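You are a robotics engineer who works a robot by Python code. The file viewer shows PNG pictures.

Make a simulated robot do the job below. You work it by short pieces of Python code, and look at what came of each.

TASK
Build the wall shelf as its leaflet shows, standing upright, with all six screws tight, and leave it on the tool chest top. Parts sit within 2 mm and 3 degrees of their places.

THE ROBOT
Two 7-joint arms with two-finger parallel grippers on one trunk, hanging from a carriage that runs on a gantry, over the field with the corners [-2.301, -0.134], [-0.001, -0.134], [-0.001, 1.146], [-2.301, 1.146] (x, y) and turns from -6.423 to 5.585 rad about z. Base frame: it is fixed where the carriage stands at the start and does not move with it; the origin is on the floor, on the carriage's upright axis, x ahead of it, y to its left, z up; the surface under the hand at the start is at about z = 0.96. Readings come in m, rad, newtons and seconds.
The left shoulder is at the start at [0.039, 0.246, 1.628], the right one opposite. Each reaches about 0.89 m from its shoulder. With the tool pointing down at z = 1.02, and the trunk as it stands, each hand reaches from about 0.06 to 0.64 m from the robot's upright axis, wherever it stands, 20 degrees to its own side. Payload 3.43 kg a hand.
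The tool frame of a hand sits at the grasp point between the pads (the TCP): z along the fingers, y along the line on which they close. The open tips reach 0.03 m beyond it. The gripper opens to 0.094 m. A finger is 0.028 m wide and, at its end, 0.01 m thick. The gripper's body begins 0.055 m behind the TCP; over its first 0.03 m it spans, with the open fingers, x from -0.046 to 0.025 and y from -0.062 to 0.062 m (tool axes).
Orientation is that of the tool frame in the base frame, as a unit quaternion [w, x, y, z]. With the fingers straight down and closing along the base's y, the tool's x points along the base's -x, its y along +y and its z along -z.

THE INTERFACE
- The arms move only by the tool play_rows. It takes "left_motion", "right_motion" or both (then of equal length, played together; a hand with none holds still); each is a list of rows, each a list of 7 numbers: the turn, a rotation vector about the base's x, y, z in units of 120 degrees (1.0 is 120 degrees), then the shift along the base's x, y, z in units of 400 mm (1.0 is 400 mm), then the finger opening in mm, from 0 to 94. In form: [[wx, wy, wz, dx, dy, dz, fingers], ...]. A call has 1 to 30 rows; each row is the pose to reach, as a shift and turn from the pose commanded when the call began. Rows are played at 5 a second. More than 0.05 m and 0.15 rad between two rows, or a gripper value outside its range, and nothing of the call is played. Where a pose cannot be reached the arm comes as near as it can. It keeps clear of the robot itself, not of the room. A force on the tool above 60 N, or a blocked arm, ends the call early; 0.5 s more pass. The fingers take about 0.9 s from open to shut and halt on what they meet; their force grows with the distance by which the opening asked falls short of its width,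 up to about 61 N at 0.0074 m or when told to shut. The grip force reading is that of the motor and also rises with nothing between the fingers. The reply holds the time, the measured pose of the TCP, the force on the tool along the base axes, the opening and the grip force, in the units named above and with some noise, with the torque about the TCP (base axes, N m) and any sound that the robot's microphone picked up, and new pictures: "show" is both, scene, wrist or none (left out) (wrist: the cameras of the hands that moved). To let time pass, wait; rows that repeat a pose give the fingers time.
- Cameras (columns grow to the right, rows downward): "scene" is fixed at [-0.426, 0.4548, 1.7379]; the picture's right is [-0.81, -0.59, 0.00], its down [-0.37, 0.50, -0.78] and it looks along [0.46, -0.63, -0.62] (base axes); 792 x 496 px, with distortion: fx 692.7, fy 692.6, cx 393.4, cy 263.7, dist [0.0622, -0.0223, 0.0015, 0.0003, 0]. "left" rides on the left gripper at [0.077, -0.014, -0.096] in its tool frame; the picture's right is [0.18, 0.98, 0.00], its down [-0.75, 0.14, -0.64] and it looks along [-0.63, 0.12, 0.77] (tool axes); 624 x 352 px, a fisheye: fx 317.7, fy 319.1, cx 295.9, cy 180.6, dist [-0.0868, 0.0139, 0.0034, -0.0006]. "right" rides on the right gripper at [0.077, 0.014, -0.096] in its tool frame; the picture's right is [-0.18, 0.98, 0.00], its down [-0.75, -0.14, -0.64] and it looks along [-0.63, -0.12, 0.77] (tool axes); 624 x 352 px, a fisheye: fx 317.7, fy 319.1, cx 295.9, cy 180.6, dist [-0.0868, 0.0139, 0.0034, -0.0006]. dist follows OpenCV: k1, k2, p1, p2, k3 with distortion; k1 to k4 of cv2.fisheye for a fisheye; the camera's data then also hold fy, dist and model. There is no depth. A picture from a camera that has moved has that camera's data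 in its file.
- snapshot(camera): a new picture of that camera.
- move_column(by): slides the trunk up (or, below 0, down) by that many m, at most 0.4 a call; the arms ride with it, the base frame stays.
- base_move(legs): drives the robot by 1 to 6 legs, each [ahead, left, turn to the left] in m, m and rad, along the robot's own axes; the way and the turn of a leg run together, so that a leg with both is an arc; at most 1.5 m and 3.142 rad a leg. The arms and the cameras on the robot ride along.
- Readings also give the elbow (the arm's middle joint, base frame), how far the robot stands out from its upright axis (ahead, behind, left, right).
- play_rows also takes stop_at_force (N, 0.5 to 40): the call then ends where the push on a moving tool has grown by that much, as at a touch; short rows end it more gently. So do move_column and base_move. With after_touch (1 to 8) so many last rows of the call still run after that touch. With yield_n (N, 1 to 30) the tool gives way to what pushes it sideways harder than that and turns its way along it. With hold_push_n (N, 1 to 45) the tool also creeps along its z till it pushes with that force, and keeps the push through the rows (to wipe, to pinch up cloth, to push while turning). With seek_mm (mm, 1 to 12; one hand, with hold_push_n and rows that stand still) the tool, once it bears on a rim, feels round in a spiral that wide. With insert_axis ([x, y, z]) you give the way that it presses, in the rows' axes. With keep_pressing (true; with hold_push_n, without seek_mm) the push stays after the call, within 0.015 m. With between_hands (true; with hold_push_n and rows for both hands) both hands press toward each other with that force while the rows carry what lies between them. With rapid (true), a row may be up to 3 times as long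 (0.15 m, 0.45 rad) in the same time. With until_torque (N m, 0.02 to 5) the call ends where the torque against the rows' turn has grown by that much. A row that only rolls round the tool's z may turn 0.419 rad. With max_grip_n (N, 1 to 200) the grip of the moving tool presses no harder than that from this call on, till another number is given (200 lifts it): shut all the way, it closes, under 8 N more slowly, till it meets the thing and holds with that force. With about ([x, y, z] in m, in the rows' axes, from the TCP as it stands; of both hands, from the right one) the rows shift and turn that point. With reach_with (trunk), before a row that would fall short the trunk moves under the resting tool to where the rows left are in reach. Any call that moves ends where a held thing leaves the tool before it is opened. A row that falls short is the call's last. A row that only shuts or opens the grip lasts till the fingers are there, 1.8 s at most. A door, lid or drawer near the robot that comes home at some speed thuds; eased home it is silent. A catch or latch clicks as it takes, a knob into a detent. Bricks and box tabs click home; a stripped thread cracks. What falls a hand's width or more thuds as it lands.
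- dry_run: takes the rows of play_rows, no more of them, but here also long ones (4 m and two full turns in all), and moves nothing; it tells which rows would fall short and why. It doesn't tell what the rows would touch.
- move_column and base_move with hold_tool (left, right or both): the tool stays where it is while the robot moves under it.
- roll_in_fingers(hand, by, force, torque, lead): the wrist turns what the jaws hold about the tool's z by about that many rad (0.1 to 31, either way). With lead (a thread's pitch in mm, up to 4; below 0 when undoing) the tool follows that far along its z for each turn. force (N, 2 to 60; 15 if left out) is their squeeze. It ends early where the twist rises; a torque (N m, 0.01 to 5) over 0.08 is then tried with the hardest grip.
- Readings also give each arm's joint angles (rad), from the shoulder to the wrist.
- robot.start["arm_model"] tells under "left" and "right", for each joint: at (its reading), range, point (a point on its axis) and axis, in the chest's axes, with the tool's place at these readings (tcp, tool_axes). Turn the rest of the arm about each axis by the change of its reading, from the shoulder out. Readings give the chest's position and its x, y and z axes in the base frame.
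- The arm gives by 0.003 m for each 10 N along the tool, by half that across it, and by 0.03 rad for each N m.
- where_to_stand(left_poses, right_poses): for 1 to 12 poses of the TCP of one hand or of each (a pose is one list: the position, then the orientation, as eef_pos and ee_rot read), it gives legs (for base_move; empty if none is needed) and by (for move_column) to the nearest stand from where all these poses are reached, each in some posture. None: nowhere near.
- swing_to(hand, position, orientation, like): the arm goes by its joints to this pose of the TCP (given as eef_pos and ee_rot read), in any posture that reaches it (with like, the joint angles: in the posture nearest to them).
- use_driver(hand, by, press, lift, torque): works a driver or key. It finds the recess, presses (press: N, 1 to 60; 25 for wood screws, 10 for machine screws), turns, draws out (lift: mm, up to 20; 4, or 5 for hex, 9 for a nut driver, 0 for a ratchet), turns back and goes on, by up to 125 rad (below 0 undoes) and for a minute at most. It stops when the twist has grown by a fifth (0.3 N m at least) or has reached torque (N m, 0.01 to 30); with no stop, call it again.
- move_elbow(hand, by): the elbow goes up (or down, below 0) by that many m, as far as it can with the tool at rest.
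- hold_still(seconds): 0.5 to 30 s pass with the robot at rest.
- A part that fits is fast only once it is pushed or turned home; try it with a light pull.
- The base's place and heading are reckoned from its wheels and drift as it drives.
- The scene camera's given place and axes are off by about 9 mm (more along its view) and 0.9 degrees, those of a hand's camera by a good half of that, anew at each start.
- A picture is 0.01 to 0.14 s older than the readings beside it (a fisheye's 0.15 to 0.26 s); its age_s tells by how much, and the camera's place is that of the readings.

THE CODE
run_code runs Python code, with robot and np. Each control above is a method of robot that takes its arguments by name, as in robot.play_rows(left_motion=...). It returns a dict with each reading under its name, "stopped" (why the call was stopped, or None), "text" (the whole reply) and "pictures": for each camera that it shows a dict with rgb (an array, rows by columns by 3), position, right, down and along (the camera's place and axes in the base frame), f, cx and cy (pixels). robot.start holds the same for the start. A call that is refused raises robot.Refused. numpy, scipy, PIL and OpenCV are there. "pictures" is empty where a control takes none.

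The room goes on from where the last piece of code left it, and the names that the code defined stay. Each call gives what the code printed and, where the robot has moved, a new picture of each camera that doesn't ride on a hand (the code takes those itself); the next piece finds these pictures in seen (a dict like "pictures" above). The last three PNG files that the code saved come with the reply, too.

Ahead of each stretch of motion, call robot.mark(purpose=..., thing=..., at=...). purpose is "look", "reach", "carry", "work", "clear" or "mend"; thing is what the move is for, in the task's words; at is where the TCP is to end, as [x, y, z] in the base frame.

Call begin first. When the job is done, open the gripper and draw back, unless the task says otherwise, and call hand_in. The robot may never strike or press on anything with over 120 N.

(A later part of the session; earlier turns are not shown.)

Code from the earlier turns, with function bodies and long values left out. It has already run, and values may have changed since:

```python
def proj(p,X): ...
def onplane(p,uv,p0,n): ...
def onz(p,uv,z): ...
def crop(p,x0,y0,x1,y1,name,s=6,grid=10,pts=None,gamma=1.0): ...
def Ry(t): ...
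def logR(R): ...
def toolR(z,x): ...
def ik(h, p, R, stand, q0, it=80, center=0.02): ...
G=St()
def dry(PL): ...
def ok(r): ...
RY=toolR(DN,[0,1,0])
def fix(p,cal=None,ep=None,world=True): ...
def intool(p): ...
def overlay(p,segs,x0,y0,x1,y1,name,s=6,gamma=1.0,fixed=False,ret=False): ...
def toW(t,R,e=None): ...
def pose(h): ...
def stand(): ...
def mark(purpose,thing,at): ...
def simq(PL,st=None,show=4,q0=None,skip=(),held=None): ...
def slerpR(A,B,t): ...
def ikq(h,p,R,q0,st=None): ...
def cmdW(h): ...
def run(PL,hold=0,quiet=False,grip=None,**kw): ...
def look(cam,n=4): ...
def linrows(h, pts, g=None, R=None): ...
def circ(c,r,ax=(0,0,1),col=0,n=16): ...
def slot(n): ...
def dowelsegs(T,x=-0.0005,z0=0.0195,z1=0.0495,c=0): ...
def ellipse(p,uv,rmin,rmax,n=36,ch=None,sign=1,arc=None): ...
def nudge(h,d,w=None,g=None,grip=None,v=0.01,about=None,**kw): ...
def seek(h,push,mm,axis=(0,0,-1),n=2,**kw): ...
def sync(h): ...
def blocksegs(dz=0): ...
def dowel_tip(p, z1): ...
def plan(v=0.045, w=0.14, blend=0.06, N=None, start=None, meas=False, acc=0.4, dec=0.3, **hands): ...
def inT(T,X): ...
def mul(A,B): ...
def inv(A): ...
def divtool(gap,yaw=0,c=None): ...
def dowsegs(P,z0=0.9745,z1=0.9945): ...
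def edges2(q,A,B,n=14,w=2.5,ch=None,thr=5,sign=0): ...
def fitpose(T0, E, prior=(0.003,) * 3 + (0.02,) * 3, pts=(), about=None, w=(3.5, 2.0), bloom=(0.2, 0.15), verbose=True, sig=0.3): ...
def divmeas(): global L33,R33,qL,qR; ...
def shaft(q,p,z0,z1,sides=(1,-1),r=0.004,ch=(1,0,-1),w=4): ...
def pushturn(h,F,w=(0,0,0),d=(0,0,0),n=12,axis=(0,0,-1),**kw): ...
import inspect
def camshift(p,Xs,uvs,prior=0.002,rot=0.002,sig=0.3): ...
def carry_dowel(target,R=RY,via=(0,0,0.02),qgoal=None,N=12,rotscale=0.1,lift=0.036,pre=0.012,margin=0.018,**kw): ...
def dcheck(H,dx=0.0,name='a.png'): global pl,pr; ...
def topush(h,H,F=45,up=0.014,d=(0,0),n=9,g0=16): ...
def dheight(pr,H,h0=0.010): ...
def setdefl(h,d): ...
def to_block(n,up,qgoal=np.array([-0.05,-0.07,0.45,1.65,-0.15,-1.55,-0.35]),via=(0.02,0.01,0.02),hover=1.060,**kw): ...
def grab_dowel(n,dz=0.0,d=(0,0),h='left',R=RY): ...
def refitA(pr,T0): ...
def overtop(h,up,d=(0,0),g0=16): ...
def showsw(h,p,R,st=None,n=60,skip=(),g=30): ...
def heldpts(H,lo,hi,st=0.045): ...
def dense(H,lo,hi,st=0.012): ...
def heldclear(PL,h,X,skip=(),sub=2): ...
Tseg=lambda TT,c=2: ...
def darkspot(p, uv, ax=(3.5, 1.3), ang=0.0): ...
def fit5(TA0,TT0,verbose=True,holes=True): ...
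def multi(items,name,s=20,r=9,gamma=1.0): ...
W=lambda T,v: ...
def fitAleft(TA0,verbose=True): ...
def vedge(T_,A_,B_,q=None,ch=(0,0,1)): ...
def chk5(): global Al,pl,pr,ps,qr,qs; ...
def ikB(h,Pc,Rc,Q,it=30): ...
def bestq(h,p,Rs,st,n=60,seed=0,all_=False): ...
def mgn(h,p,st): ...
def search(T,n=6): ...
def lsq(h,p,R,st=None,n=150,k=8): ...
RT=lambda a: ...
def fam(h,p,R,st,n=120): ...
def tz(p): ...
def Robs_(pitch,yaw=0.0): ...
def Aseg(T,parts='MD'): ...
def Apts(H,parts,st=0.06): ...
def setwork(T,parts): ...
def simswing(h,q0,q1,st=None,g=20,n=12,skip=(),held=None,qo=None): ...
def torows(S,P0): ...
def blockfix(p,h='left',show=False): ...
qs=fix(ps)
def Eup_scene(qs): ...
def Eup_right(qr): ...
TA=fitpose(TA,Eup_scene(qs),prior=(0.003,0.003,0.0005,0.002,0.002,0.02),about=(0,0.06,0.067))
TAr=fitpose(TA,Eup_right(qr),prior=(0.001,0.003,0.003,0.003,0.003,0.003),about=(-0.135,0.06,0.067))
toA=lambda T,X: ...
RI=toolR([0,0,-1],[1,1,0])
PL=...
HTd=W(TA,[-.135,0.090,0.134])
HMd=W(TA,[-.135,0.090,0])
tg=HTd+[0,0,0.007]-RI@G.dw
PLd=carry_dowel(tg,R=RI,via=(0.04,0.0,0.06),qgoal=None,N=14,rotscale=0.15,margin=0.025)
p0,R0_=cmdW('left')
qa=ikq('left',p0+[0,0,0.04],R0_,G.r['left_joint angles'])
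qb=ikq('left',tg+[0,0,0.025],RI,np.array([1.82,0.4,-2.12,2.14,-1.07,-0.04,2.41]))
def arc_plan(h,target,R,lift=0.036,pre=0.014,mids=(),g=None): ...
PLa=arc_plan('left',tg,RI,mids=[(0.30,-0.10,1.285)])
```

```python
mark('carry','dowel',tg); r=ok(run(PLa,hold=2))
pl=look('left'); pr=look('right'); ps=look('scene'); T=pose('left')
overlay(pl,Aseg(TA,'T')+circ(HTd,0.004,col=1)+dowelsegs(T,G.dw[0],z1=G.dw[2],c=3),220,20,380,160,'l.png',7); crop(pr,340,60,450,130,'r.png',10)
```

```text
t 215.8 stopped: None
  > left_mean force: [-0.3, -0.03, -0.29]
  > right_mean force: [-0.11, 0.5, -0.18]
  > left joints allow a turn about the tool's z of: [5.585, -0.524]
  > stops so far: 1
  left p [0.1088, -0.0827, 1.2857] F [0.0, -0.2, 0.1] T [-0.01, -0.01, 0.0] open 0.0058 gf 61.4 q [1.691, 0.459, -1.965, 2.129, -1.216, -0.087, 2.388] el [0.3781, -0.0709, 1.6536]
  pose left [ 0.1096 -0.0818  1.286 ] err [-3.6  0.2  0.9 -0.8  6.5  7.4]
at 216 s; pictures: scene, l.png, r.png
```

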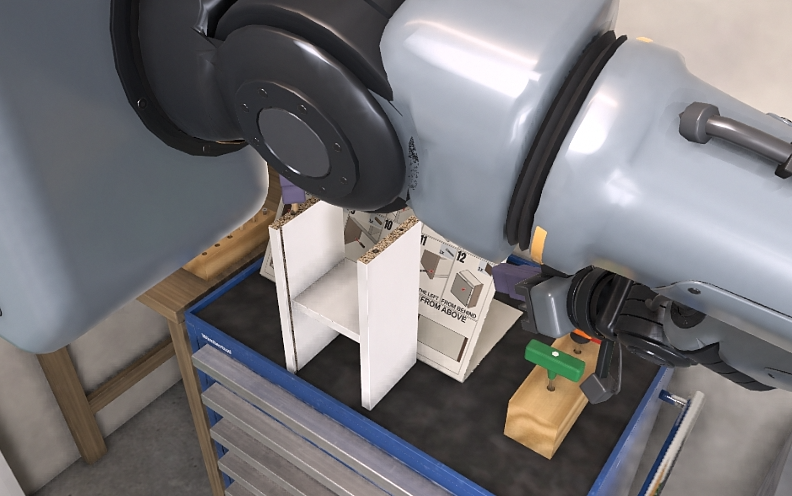

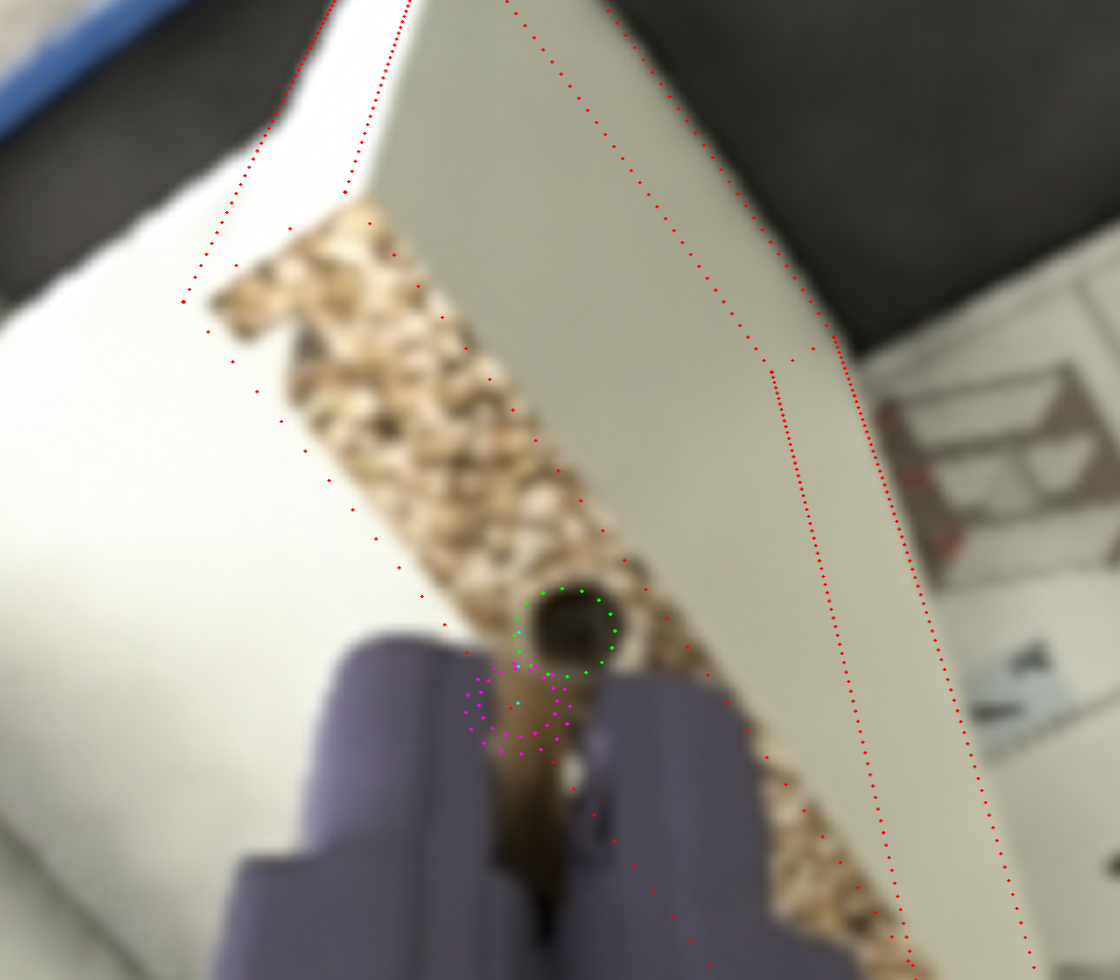

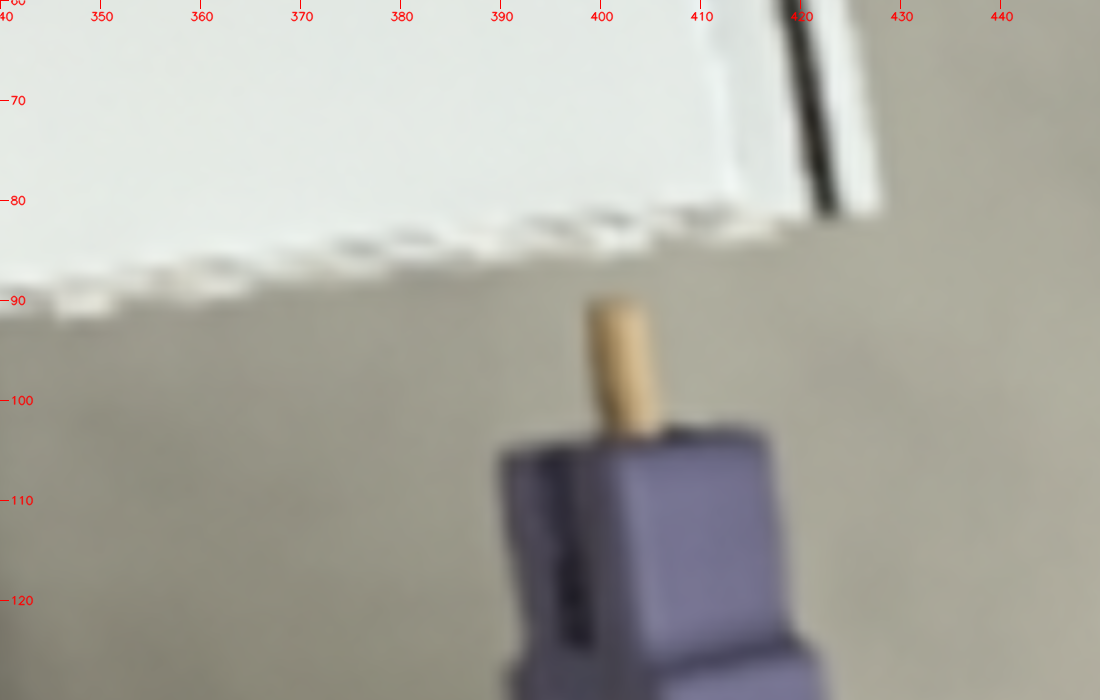

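```python
def dsolve(Hloc,huv=None,gap0=0.005,dy0=0.0006,vis=True,arc=None):
    global pl,pr,TAr
    pl=look('left'); pr=look('right'); qr=fix(pr); qt=intool(pl); Rt=toW(*pl['tool'])[1]; zd=G.dw[2]
    TAr=fitpose(TAr,Eup_right(qr),prior=(0.0005,0.003,0.003,0.002,0.002,0.002),about=(-0.135,0.06,0.067),verbose=False); H=W(TAr,Hloc)
    n,o=shaft(qr,H,H[2]+gap0+0.004,H[2]+gap0+0.014,w=5); b=np.nanmean(o)/1000; pd=H+b*n
    t=np.cross(n,[0,0,1.]); m=edges2(qr,pd-0.0012*n+[0,0,gap0],pd+0.0012*n+[0,0,gap0],n=3,w=3.5,ch=(1,0,-1),thr=3); gap=np.median((onplane(qr,[k[1] for k in m],pd,t)-H)[:,2]) if m else gap0
    out={'right n':n[:2],'off':o,'gap':round(gap*1000,1)}
    if huv is not None:
        X=onplane(qt,[huv],[0,0,zd+gap],[0,0,1])[0]; xd,v=dowel_tip(pl,zd); out.update({'hole in tool':(X*1000).round(1),'xd':round(xd*1000,1),'apex v':round(float(v),1)})
        d=np.linalg.solve(np.array([Rt[:2,1],n[:2]]),[X[1]-dy0,-b]); out['move (both)']=(d*1000).round(2); out['move (left only)']=((Rt@np.array([X[0]-xd,X[1]-dy0,0]))[:2]*1000).round(2)
    print(out)
    if vis: crop(pl,275,95,325,140,'a.png',18,grid=5,gamma=0.75); u=proj(qr,H)[0].round(); crop(pr,u[0]-25,u[1]-12,u[0]+25,u[1]+30,'r.png',14,grid=5)
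    return out
c,ax=ellipse(pl,(302.3,109.8),4,9,arc=(-3.4,0.9),n=24); print(c,ax)
o=dsolve([-.135,0.090,0.134],c,gap0=0.008)
```

```text
[302.5344 109.4538] (12.473922729492188, 13.575586318969727)
{'right n': array([-0.1, -1. ]), 'off': array([-1.49, -0.76]), 'gap': np.float64(9.2), 'hole in tool': array([ 3.2,  4.3, 57.5]), 'xd': np.float64(0.5), 'apex v': 115.0, 'move (both)': array([ 3.76, -1.5 ]), 'move (left only)': array([ 4.6 , -0.65])}
at 216 s; pictures: a.png, r.png
```

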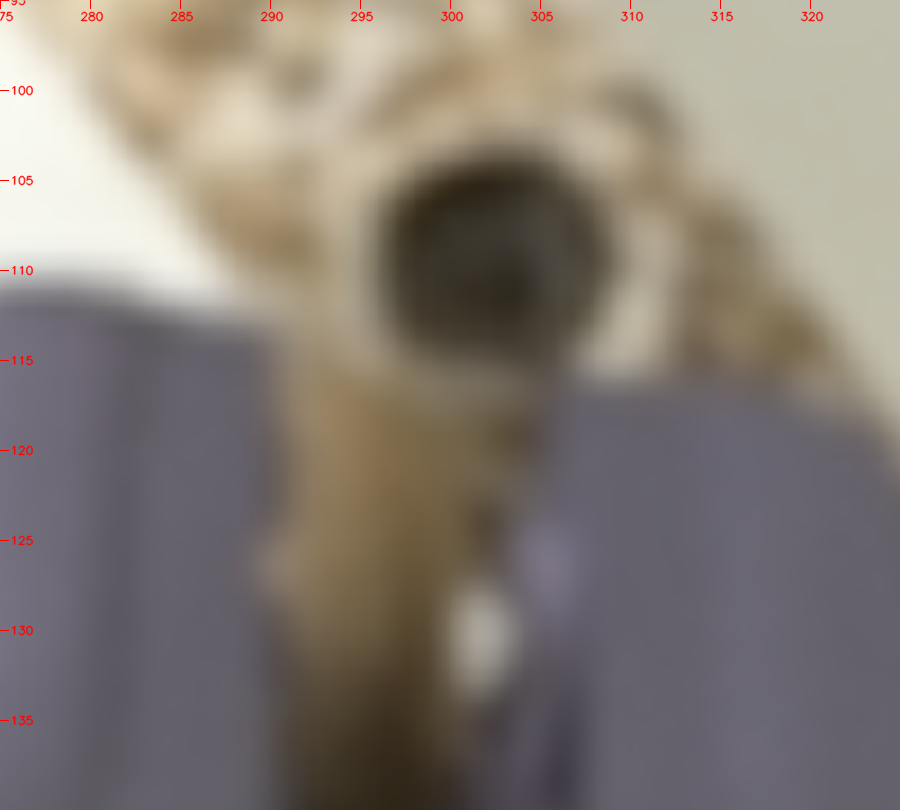

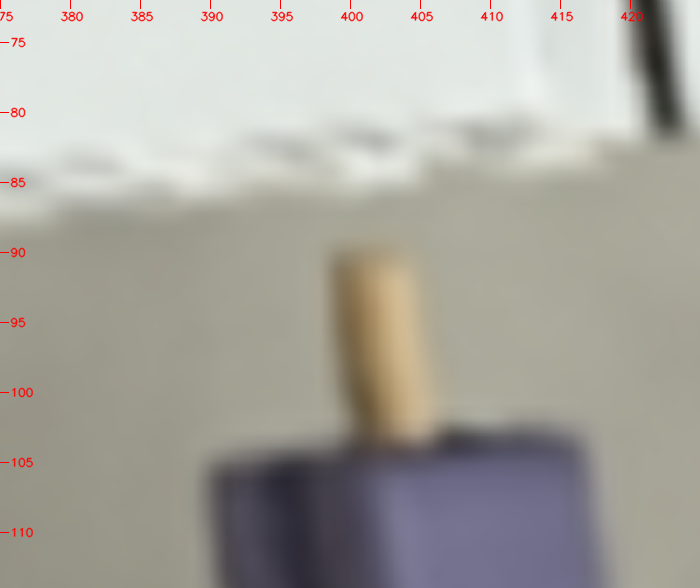

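```python
ql=fix(pl); zt=onplane(intool(pl),[c],[0,0,G.dw[2]+0.0088],[0,0,1])[0]; Tt=toW(*pl['tool']); zz=W(Tt,zt)[2]
crop(pl,240,35,300,95,'l.png',14,grid=5)
Hh=onz(ql,[c],zz)[0]
m=edges2(ql,Hh+[-0.006,0.040,0],Hh+[0.006,0.040,0],n=8,w=4,ch=(0,0,1),sign=0); print('back edge',(onz(ql,[k[1] for k in m],zz)-Hh)[:,1].round(4))
for sx in(-1,1):
    m=edges2(ql,Hh+[sx*0.0075,0.008,0],Hh+[sx*0.0075,0.026,0],n=10,w=3,ch=(1,0,-1)); print('face',sx,(onz(ql,[k[1] for k in m],zz)-Hh)[:,0].round(4))
```

```text
back edge [0.0394 0.0395 0.0395 0.0396 0.0396 0.0395 0.0396 0.0397]
face -1 [-0.0072 -0.0072 -0.0071 -0.0072 -0.0073 -0.0074 -0.0072 -0.0073 -0.0074 -0.0074]
face 1 [0.0071 0.0073 0.0075 0.0074 0.0068 0.0074 0.0077 0.0072 0.0073 0.0075]
at 216 s; pictures: l.png
```

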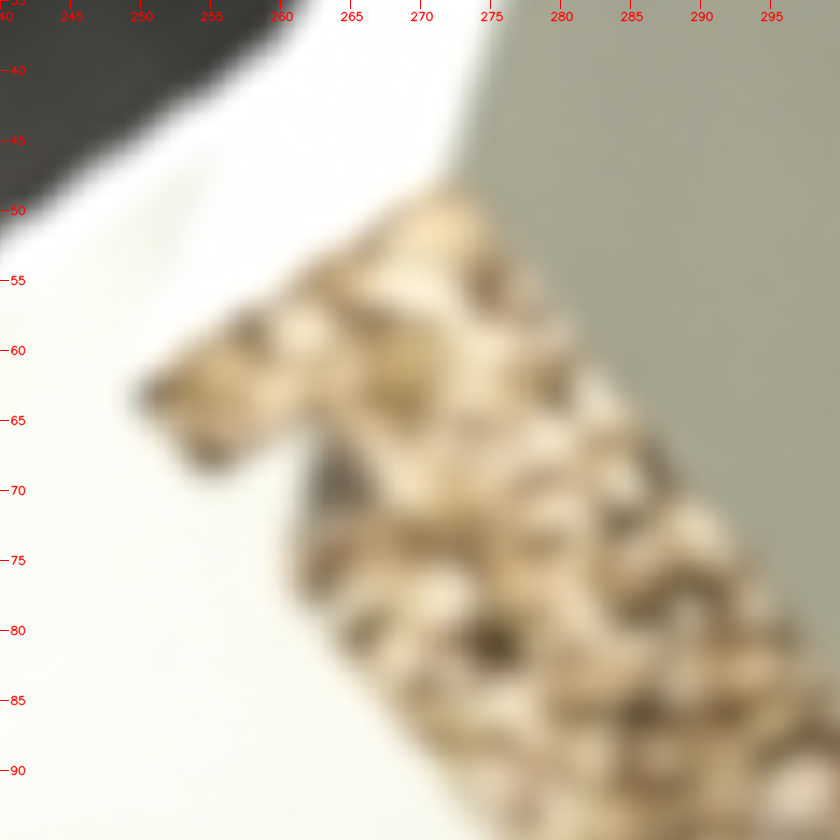

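```python
print('groove',((onz(ql,[(249.3,63.3),(255,69.3),(261,76.5),(263,65),(267.5,70.5)],zz)-Hh)*1000).round(1))
r=ok(nudge('left',[0.0041,-0.0012,-0.0063],hold=2,quiet=True))
o=dsolve([-.135,0.090,0.134],None,gap0=0.003)
```

```text
groove [[-7.3 39.3  0. ]
 [-7.  34.7  0. ]
 [-7.  29.4  0. ]
 [-2.1 34.1  0. ]
 [-2.  30.2  0. ]]
{'right n': array([-0.1, -1. ]), 'off': array([ nan, 0.52]), 'gap': np.float64(3.2)}
at 217 s; pictures: scene, a.png, r.png
```

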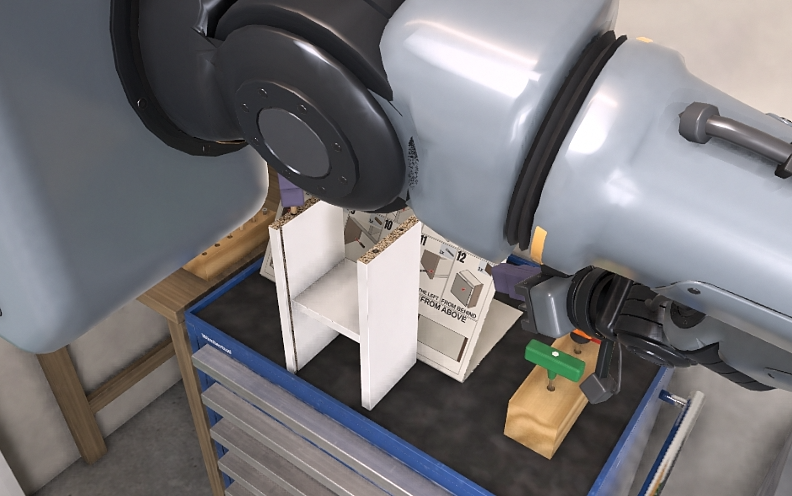

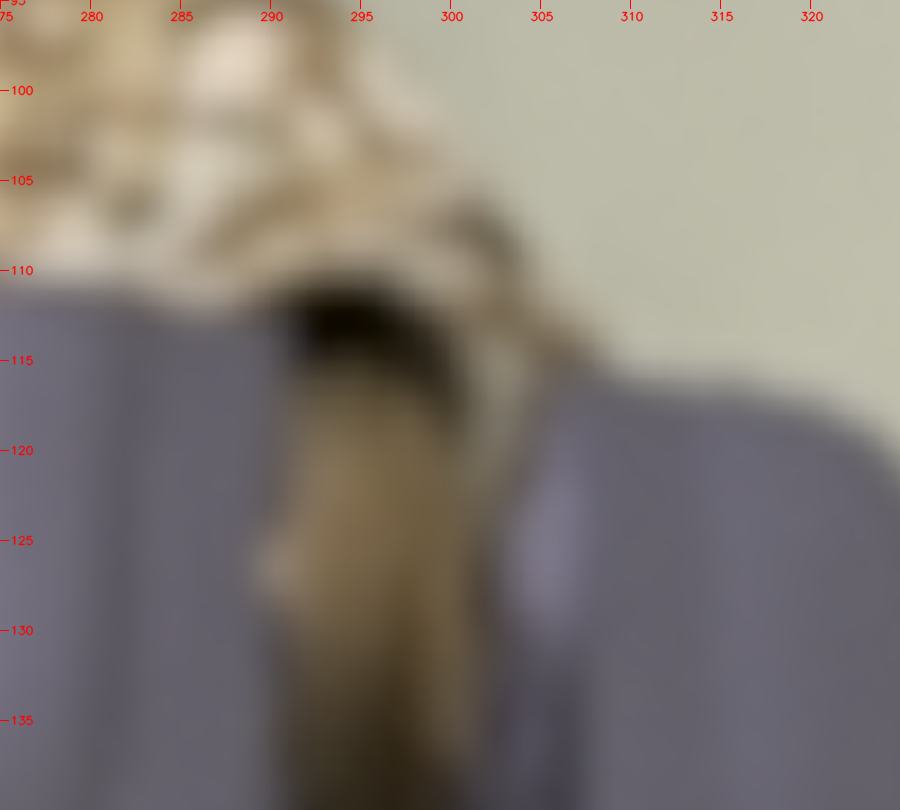

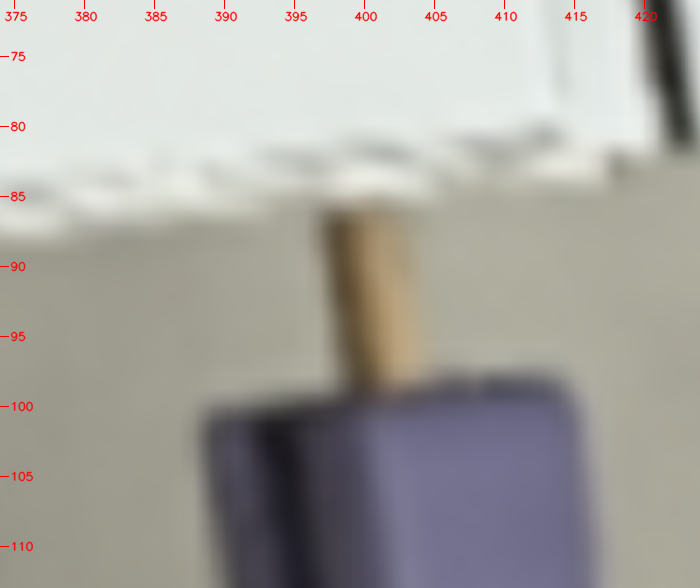

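```python
mark('work','dowel',HTd+[0,0,0.039])
r=ok(nudge('left',[-0.0001,0.0003,-0.0012],quiet=True)); r=seek('left',16,2)
o=dsolve([-.135,0.090,0.134],None,gap0=0.0)
```

```text
t 234.3 stopped: None
  > left_mean force: [0.31, 0.14, 8.16]
  > right_mean force: [0.05, 0.04, 0.02]
  > left joints allow a turn about the tool's z of: [5.411, -0.698]
  > the left tool went since the first touch: [-0.0001, -0.0006, -0.0034]
  > stops so far: 1
  left p [0.1145, -0.0841, 1.2692] F [0.7, 0.6, 6.8] T [-0.01, 0.02, 0.06] open 0.0058 gf 61.0 q [1.621, 0.469, -1.944, 2.096, -1.244, -0.133, 2.36] el [0.3829, -0.0706, 1.6323]
  moved [ 0.2  0.2 -8.7] now [ 0.1138 -0.083   1.2693]
{'right n': array([-0.1 , -0.99]), 'off': array([-2.43, -0.81]), 'gap': np.float64(1.4)}
at 234 s; pictures: scene, a.png, r.png
```

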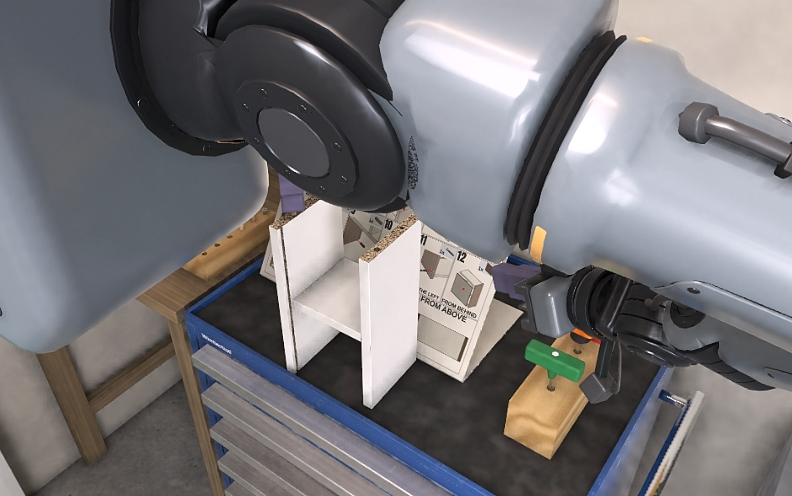

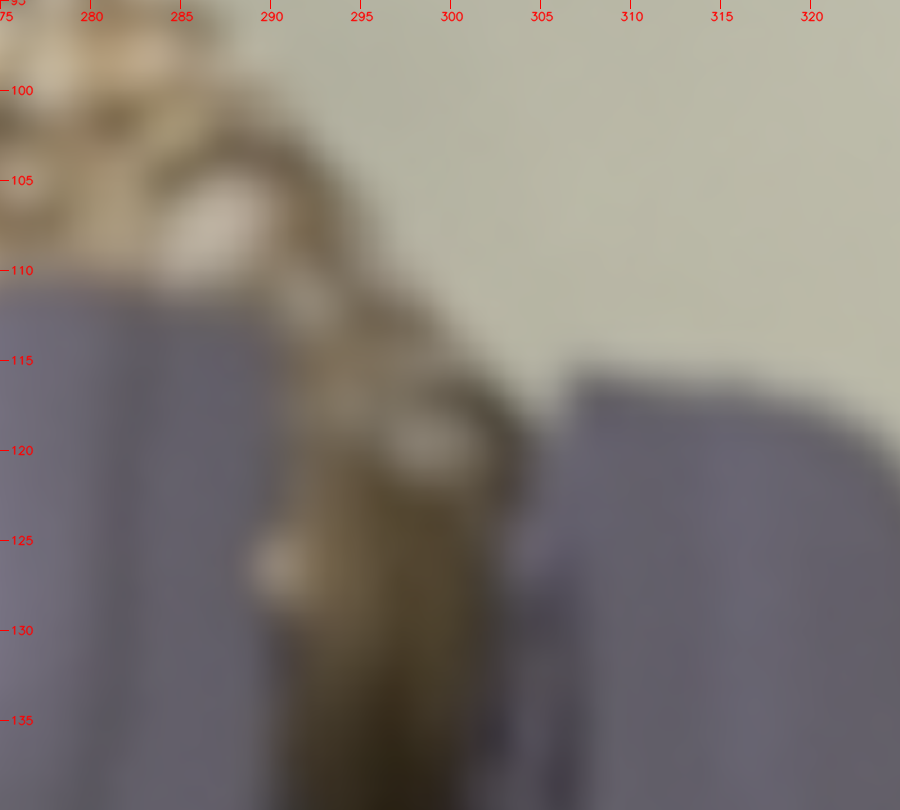

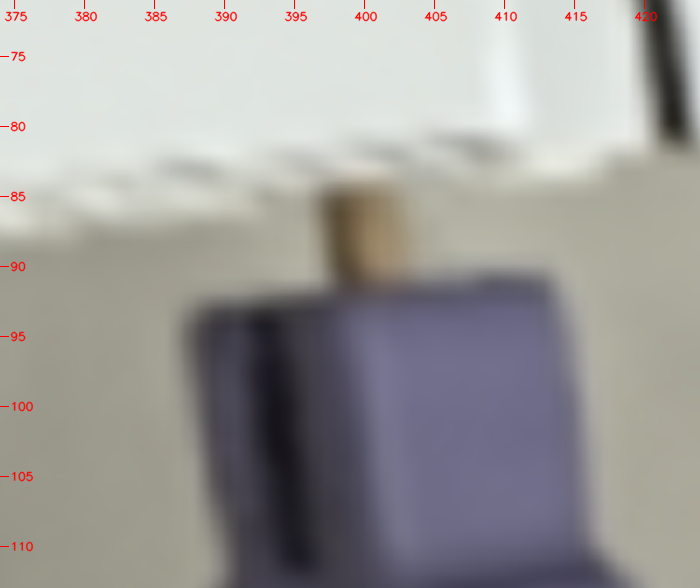

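```python
setdefl('left',[0,0,-0.003]); r=overtop('left',0.021)
pr=look('right'); crop(pr,375,70,425,120,'r.png',14,grid=5); print(pose('left')[0])
p0,_=cmdW('left'); r=ok(run(linrows('left',[(p0+[0,0,-0.005],0.005),(p0+[0,0,-0.028],0.006)]),hold=1))
pr=look('right'); crop(pr,375,70,425,120,'a.png',14,grid=5)
```

```text
[ 0.1137 -0.0825  1.288 ]
t 238.1 stopped: None
  > left joints allow a turn about the tool's z of: [5.411, -0.698]
  > stops so far: 1
  left p [0.1121, -0.0838, 1.2732] F [-0.4, 5.9, 31.9] T [0.2, -0.05, 0.08] open 0.0001 gf 46.7 q [1.66, 0.459, -1.967, 2.108, -1.222, -0.106, 2.365] el [0.3773, -0.0716, 1.6398]
  pose left [ 0.1115 -0.0832  1.2729] err [ -2.3  -0.2  13.7   1.3  -0.1 -11.3]
at 238 s; pictures: scene, r.png, a.png
```

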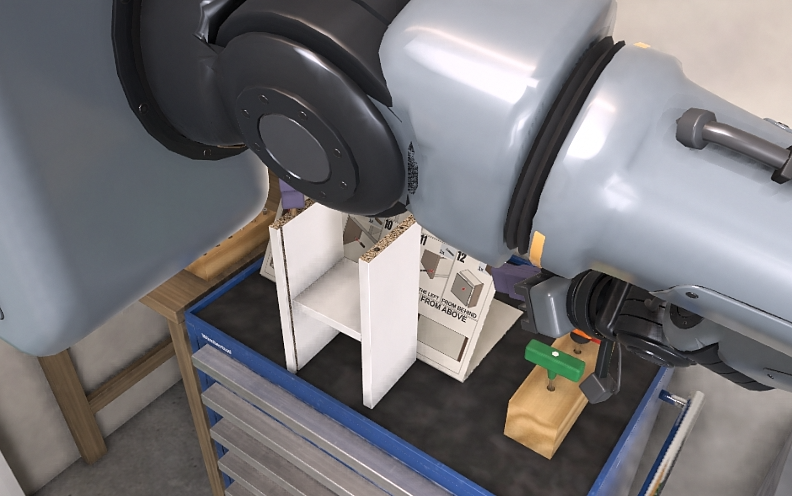

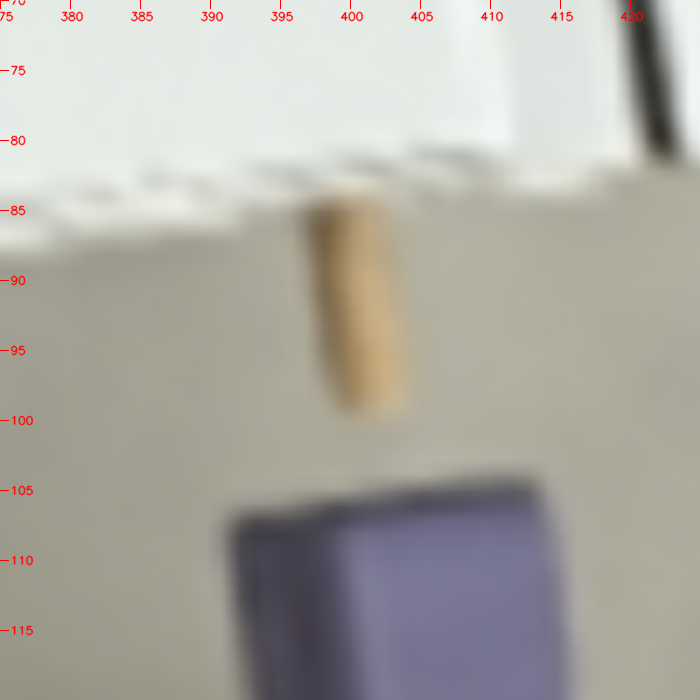

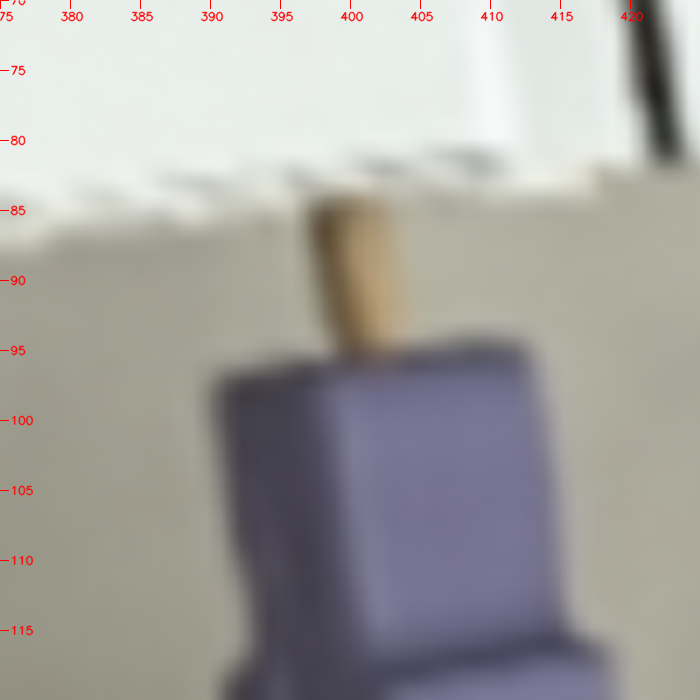

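```python
p0,_=cmdW('left'); r=ok(run(linrows('left',[(p0+[0,0.0035,-0.015],0.005)]),hold=2))
pr=look('right'); crop(pr,375,70,425,120,'a.png',14,grid=5)
def endh(Hloc):
    global TAr
    qr=fix(pr); TAr=fitpose(TAr,Eup_right(qr),prior=(0.0005,0.003,0.003,0.002,0.002,0.01),about=(-0.135,0.06,0.067),verbose=False); H=W(TAr,Hloc); return dheight(pr,H)
print(endh([-.135,0.09,0.134]))
```

```text
t 239.4 stopped: None
  > left_mean force: [3.02, 4.16, 56.46]
  > right_mean force: [-0.06, 0.46, 0.13]
  > left joints allow a turn about the tool's z of: [5.411, -0.698]
  > stops so far: 1
  left p [0.1129, -0.0841, 1.2675] F [3.1, 5.0, 57.2] T [0.18, -0.21, 0.01] open 0.0001 gf 46.5 q [1.644, 0.452, -1.972, 2.105, -1.218, -0.134, 2.368] el [0.3764, -0.0713, 1.6355]
  pose left [ 0.1118 -0.0829  1.2672] err [ -2.   -3.4  23.   -8.   -1.1 -11.6]
[8.6  8.51 8.37]
at 239 s; pictures: scene, a.png
```

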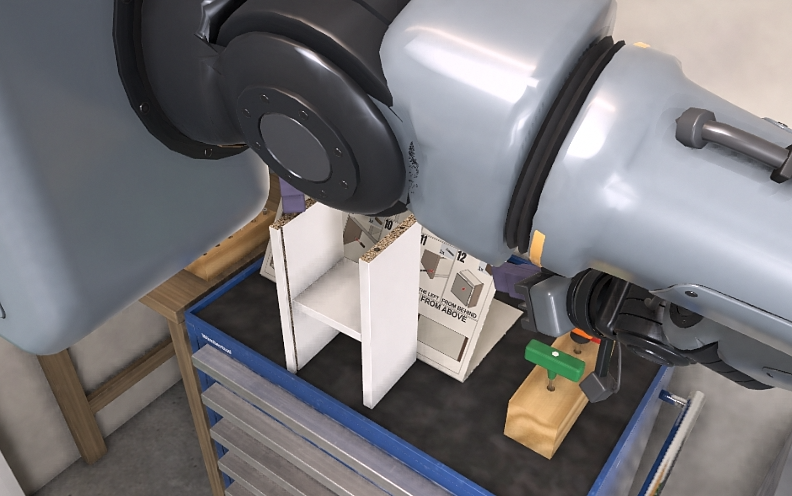

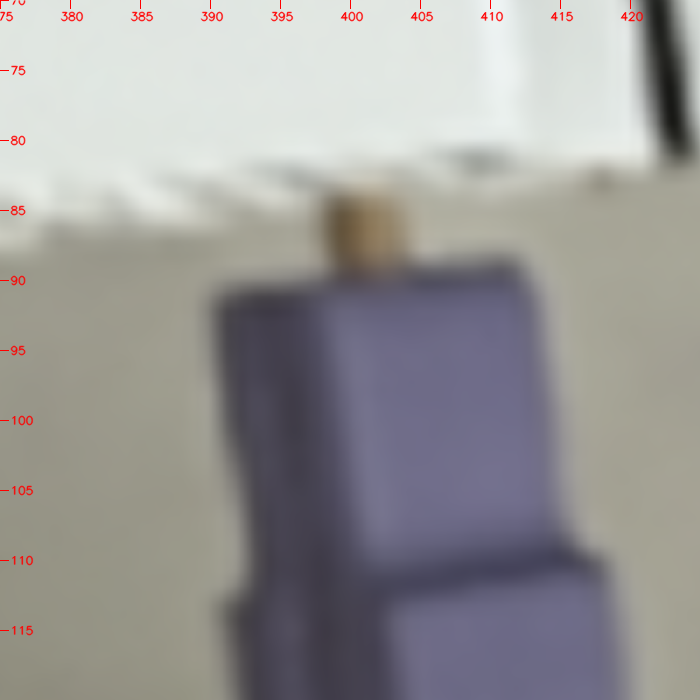

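```python
def back_plan(h,up,target,R,mids,g):
    p0,R0_=cmdW(h); pts=[np.array(up)]+[np.array(m) for m in mids]+[np.array(target)]; L=np.r_[0,np.cumsum(np.linalg.norm(np.diff(pts,axis=0),axis=1))]; L/=L[-1]
    return plan(**{h:[(pts[0],R0_,None,0.010)]+[(p,slerpR(R0_,R,t),g,0.09) for p,t in zip(pts[1:-1],L[1:-1])]+[(pts[-1],R,g)]})
s=slot('b4'); ph=np.array([s[0],s[1],1.062])
PL=back_plan('left',[0.114,-0.083,1.292],ph,RY,[(0.36,-0.16,1.27)],20); simq(PL,show=3); dry(PL)
```

```text
left
  2 [ 0.15  -0.094  1.289] e0.000 mg0.23 [ 1.7   0.58 -1.96  2.14 -1.24 -0.08  2.35] el[ 0.42 -0.05  1.65] w_T 0.028 oth0.26 cg0.186 
  5 [ 0.271 -0.132  1.278] e0.000 mg0.25 [ 1.73  0.88 -2.04  2.03 -1.21 -0.06  2.14] el[0.5  0.01 1.65] w_T 0.124 oth0.38 cg0.185 
  8 [ 0.369 -0.179  1.223] e0.000 mg0.38 [ 1.63  0.95 -2.1   1.71 -1.09 -0.03  1.98] el[0.51 0.03 1.62] leaf 0.110 oth0.38 cg0.184 
  11 [ 0.407 -0.228  1.113] e0.000 mg0.45 [ 1.38  0.75 -2.12  1.22 -0.88  0.08  1.98] el[ 0.47 -0.01  1.56] leaf 0.034 oth0.38 cg0.182 
  14 [ 0.422 -0.25   1.062] e0.000 mg0.44 [ 1.24  0.61 -2.12  0.89 -0.81  0.2   1.98] el[ 0.42 -0.03  1.51] block 0.012 oth0.38 cg0.179 
15 rows; dry: every row is in reach
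at 239 s; pictures: scene
```

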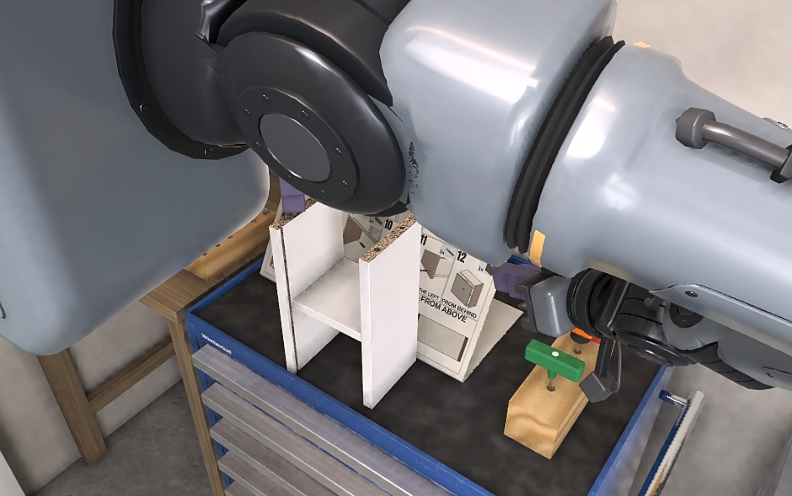

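```python
mark('reach','dowel',[s[0],s[1],1.038]); r=ok(run(PL,hold=2,quiet=True)); print(r['left_joint angles'])
pl=look('left'); overlay(pl,blocksegs(),170,0,430,200,'l.png',4.5); pt,Rt=blockfix(pl); print(pt)
pr=look('right'); print(endh([-.135,0.09,0.134]))
ps=look('scene',8); TA=fitpose(TA,Eup_scene(fix(ps)),prior=(0.003,0.003,0.0005,0.002,0.002,0.02),about=(0,0.06,0.067)); print(TA[0],logR(TA[1]@Ry(-np.pi/2)))
```

```text
[1.218, 0.606, -2.086, 0.867, -0.819, 0.192, 1.943]
0 marks [-14. -14.]
Traceback (most recent call last):
  File "code167", line 17, in blockfix
    print(len(Xs),'marks',d0); x=camshift(p,np.array(Xs),np.array(uvs),prior=0.003,sig=0.4); T=toW(*p['tool']); return T[0]+x[:3]+np.cross(x[3:],T[0]-q['position']),expR(x[3:])@T[1]
                                 ~~~~~~~~^^^^^^^^^^^^^^^^^^^^^^^^^^^^^^^^^^^^^^^^^^^^^^^^^^
  File "code104", line 6, in camshift
    s=least_squares(res,np.zeros(6),x_scale=0.001); sd=np.sqrt(np.diag(np.linalg.inv(s.jac.T@s.jac)))
  File "code104", line 5, in res
    qq=setcam(q,q['position']+x[:3],expR(x[3:])@camR(q)); return np.r_[((proj(qq,Xs)-uvs)/sig).ravel(),x[:3]/prior,x[3:]/rot]
                                                                         ~~~~^^^^^^^
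  File "code3", line 27, in proj
    def proj(p,X): return proj_cam(p,(np.atleast_2d(np.array(X,float))-p['position'])@camR(p))
                                      ~~~~~~~~~~~~~~~~~~~~~~~~~~~~~~~~^~~~~~~~~~~~~~
ValueError: operands could not be broadcast together with shapes (1,0) (3,)
at 243 s; pictures: scene, l.png
```

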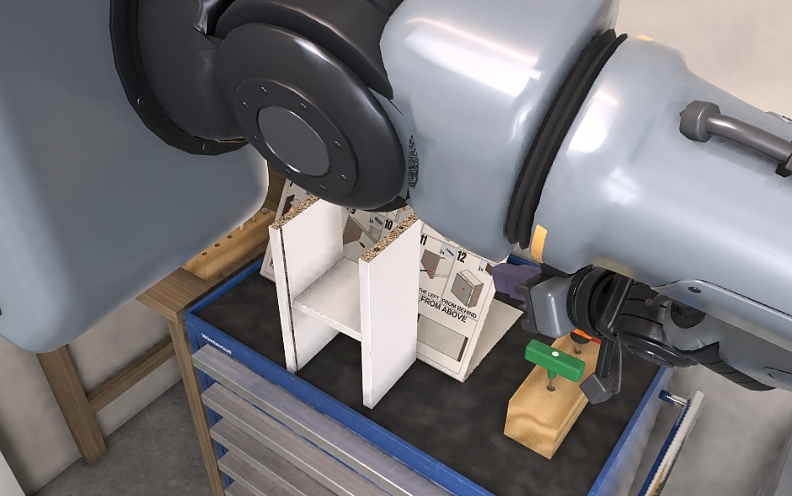

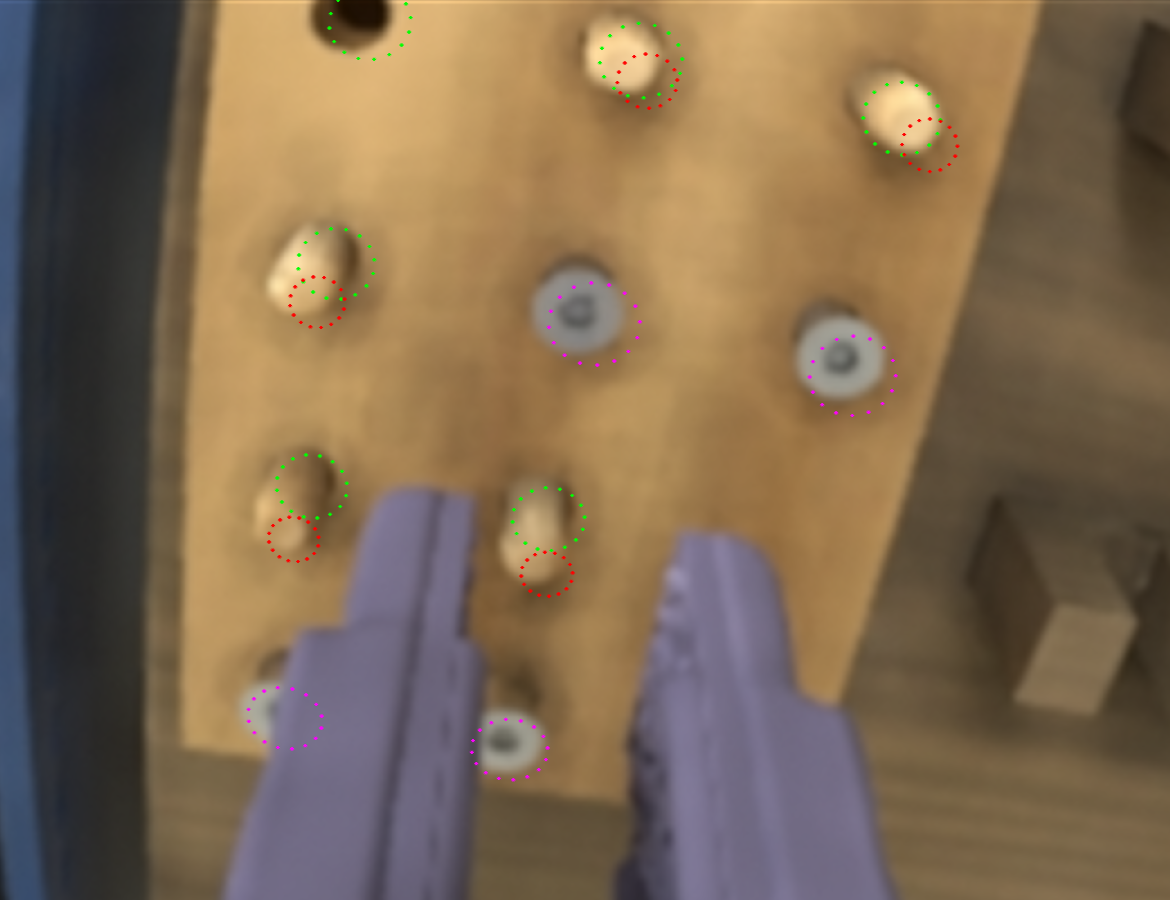

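```python
src=inspect.getsource(blockfix).replace("for c in C if c[1]==0); d0=D[np.argmax(sc)]","for c in C if c[1]==0)+sum(np.exp(-((sm(sw,c[2]+D)-0.01)/0.07)**2)*0.5*np.mean([sm(sw,c[2]+D+k*c[3]*1.8)>0.15 for k in ring[::2]],0)**4 for c in C if c[1]==1); d0=D[np.argmax(sc)]")
exec(src); pt,Rt=blockfix(pl); print(pt)
pr=look('right'); print(endh([-.135,0.09,0.134]))
ps=look('scene',8); TA=fitpose(TA,Eup_scene(fix(ps)),prior=(0.003,0.003,0.0005,0.002,0.002,0.02),about=(0,0.06,0.067)); print(TA[0],logR(TA[1]@Ry(-np.pi/2)))
assert np.linalg.norm(pt-ph)<0.008
r=grab_dowel('b4',dz=-0.0005)
```

```text
2 marks [-3. -4.]
shift [ 2.01 -1.57 -0.11 -0.1  -0.4  -0.75] sd [0.4  0.56 1.28 1.99 1.99 1.96] res [ 0.1 -0.5 -0.2  0.6]
[ 0.4254 -0.2509  1.0619]
Traceback (most recent call last):
  File "code111", line 6, in dheight
    return ((onplane(qr,[k[1] for k in m],H+[-0.0033,0,0],[1,0,0])-H)[:,2]*1000).round(2)
             ~~~~~~~^^^^^^^^^^^^^^^^^^^^^^^^^^^^^^^^^^^^^^^^^^^^^^
  File "code3", line 29, in onplane
    d=rays(p,uv); n=np.array(n,float); t=((np.array(p0,float)-p['position'])@n)/(d@n); return p['position']+d*t[:,None]
  File "code3", line 17, in rays
    def rays(p,uv): return rays_cam(p,uv)@camR(p).T
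                           ~~~~~~~~^^^^^^
  File "code3", line 9, in rays_cam
    x=(uv[:,0]-p['cx'])/p['f']; y=(uv[:,1]-p['cy'])/p['fy']; rd=np.hypot(x,y); k=p['dist']; th=rd.copy()
       ~~^^^^^
IndexError: index 0 is out of bounds for axis 1 with size 0
at 243 s; pictures: none, as the robot has not moved
```

```python
crop(pr,375,70,435,110,'a.png',16,grid=5)
ps=look('scene',8); TA=fitpose(TA,Eup_scene(fix(ps)),prior=(0.003,0.003,0.0005,0.002,0.002,0.02),about=(0,0.06,0.067)); print(TA[0],logR(TA[1]@Ry(-np.pi/2)))
overlay(ps,Aseg(TA,'MT'),250,185,430,420,'s.png',4.5)
r=grab_dowel('b4',dz=-0.0005)
```

```text
fit d(mm,mrad) [ 1.4  -1.69 -0.09  0.01 -1.88 26.47] sd [0.56 0.7  0.5  1.77 1.87 3.73] bloom -0.13 [(14, -0.04, 0.13), (14, 0.05, 0.08), (14, 0.08, 0.1), (14, 0.16, 0.45), (14, -0.1, 0.12), (14, -0.02, 0.09), (14, -0.14, 0.3)]
[-0.0175 -0.1748  1.0946] [-0.0003 -0.0026  0.0224]
2 marks [-3. -4.]
shift [ 2.01 -1.57 -0.12 -0.1  -0.39 -0.73] sd [0.4  0.56 1.28 1.99 1.99 1.96] res [ 0.1 -0.5 -0.2  0.6]
true [ 0.4254 -0.2509  1.0619] [-0.0052 -0.0006 -0.0093]
3 marks [-4. -3.]
shift [ 2.72 -1.07  0.6   0.9  -1.21 -4.22] sd [0.32 0.33 0.5  1.95 1.95 1.73] res [ 0.6 -0.2 -0.   0.8 -0.8 -0.7]
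gripped 0.0058 true [ 0.4218 -0.2501  1.0395] [ 0.0079 -0.0037 -0.0042] dowel tip in tool [-0.0006  0.0003  0.0498] F [0.1, -0.1, 0.4]
at 245 s; pictures: scene, a.png, s.png
```

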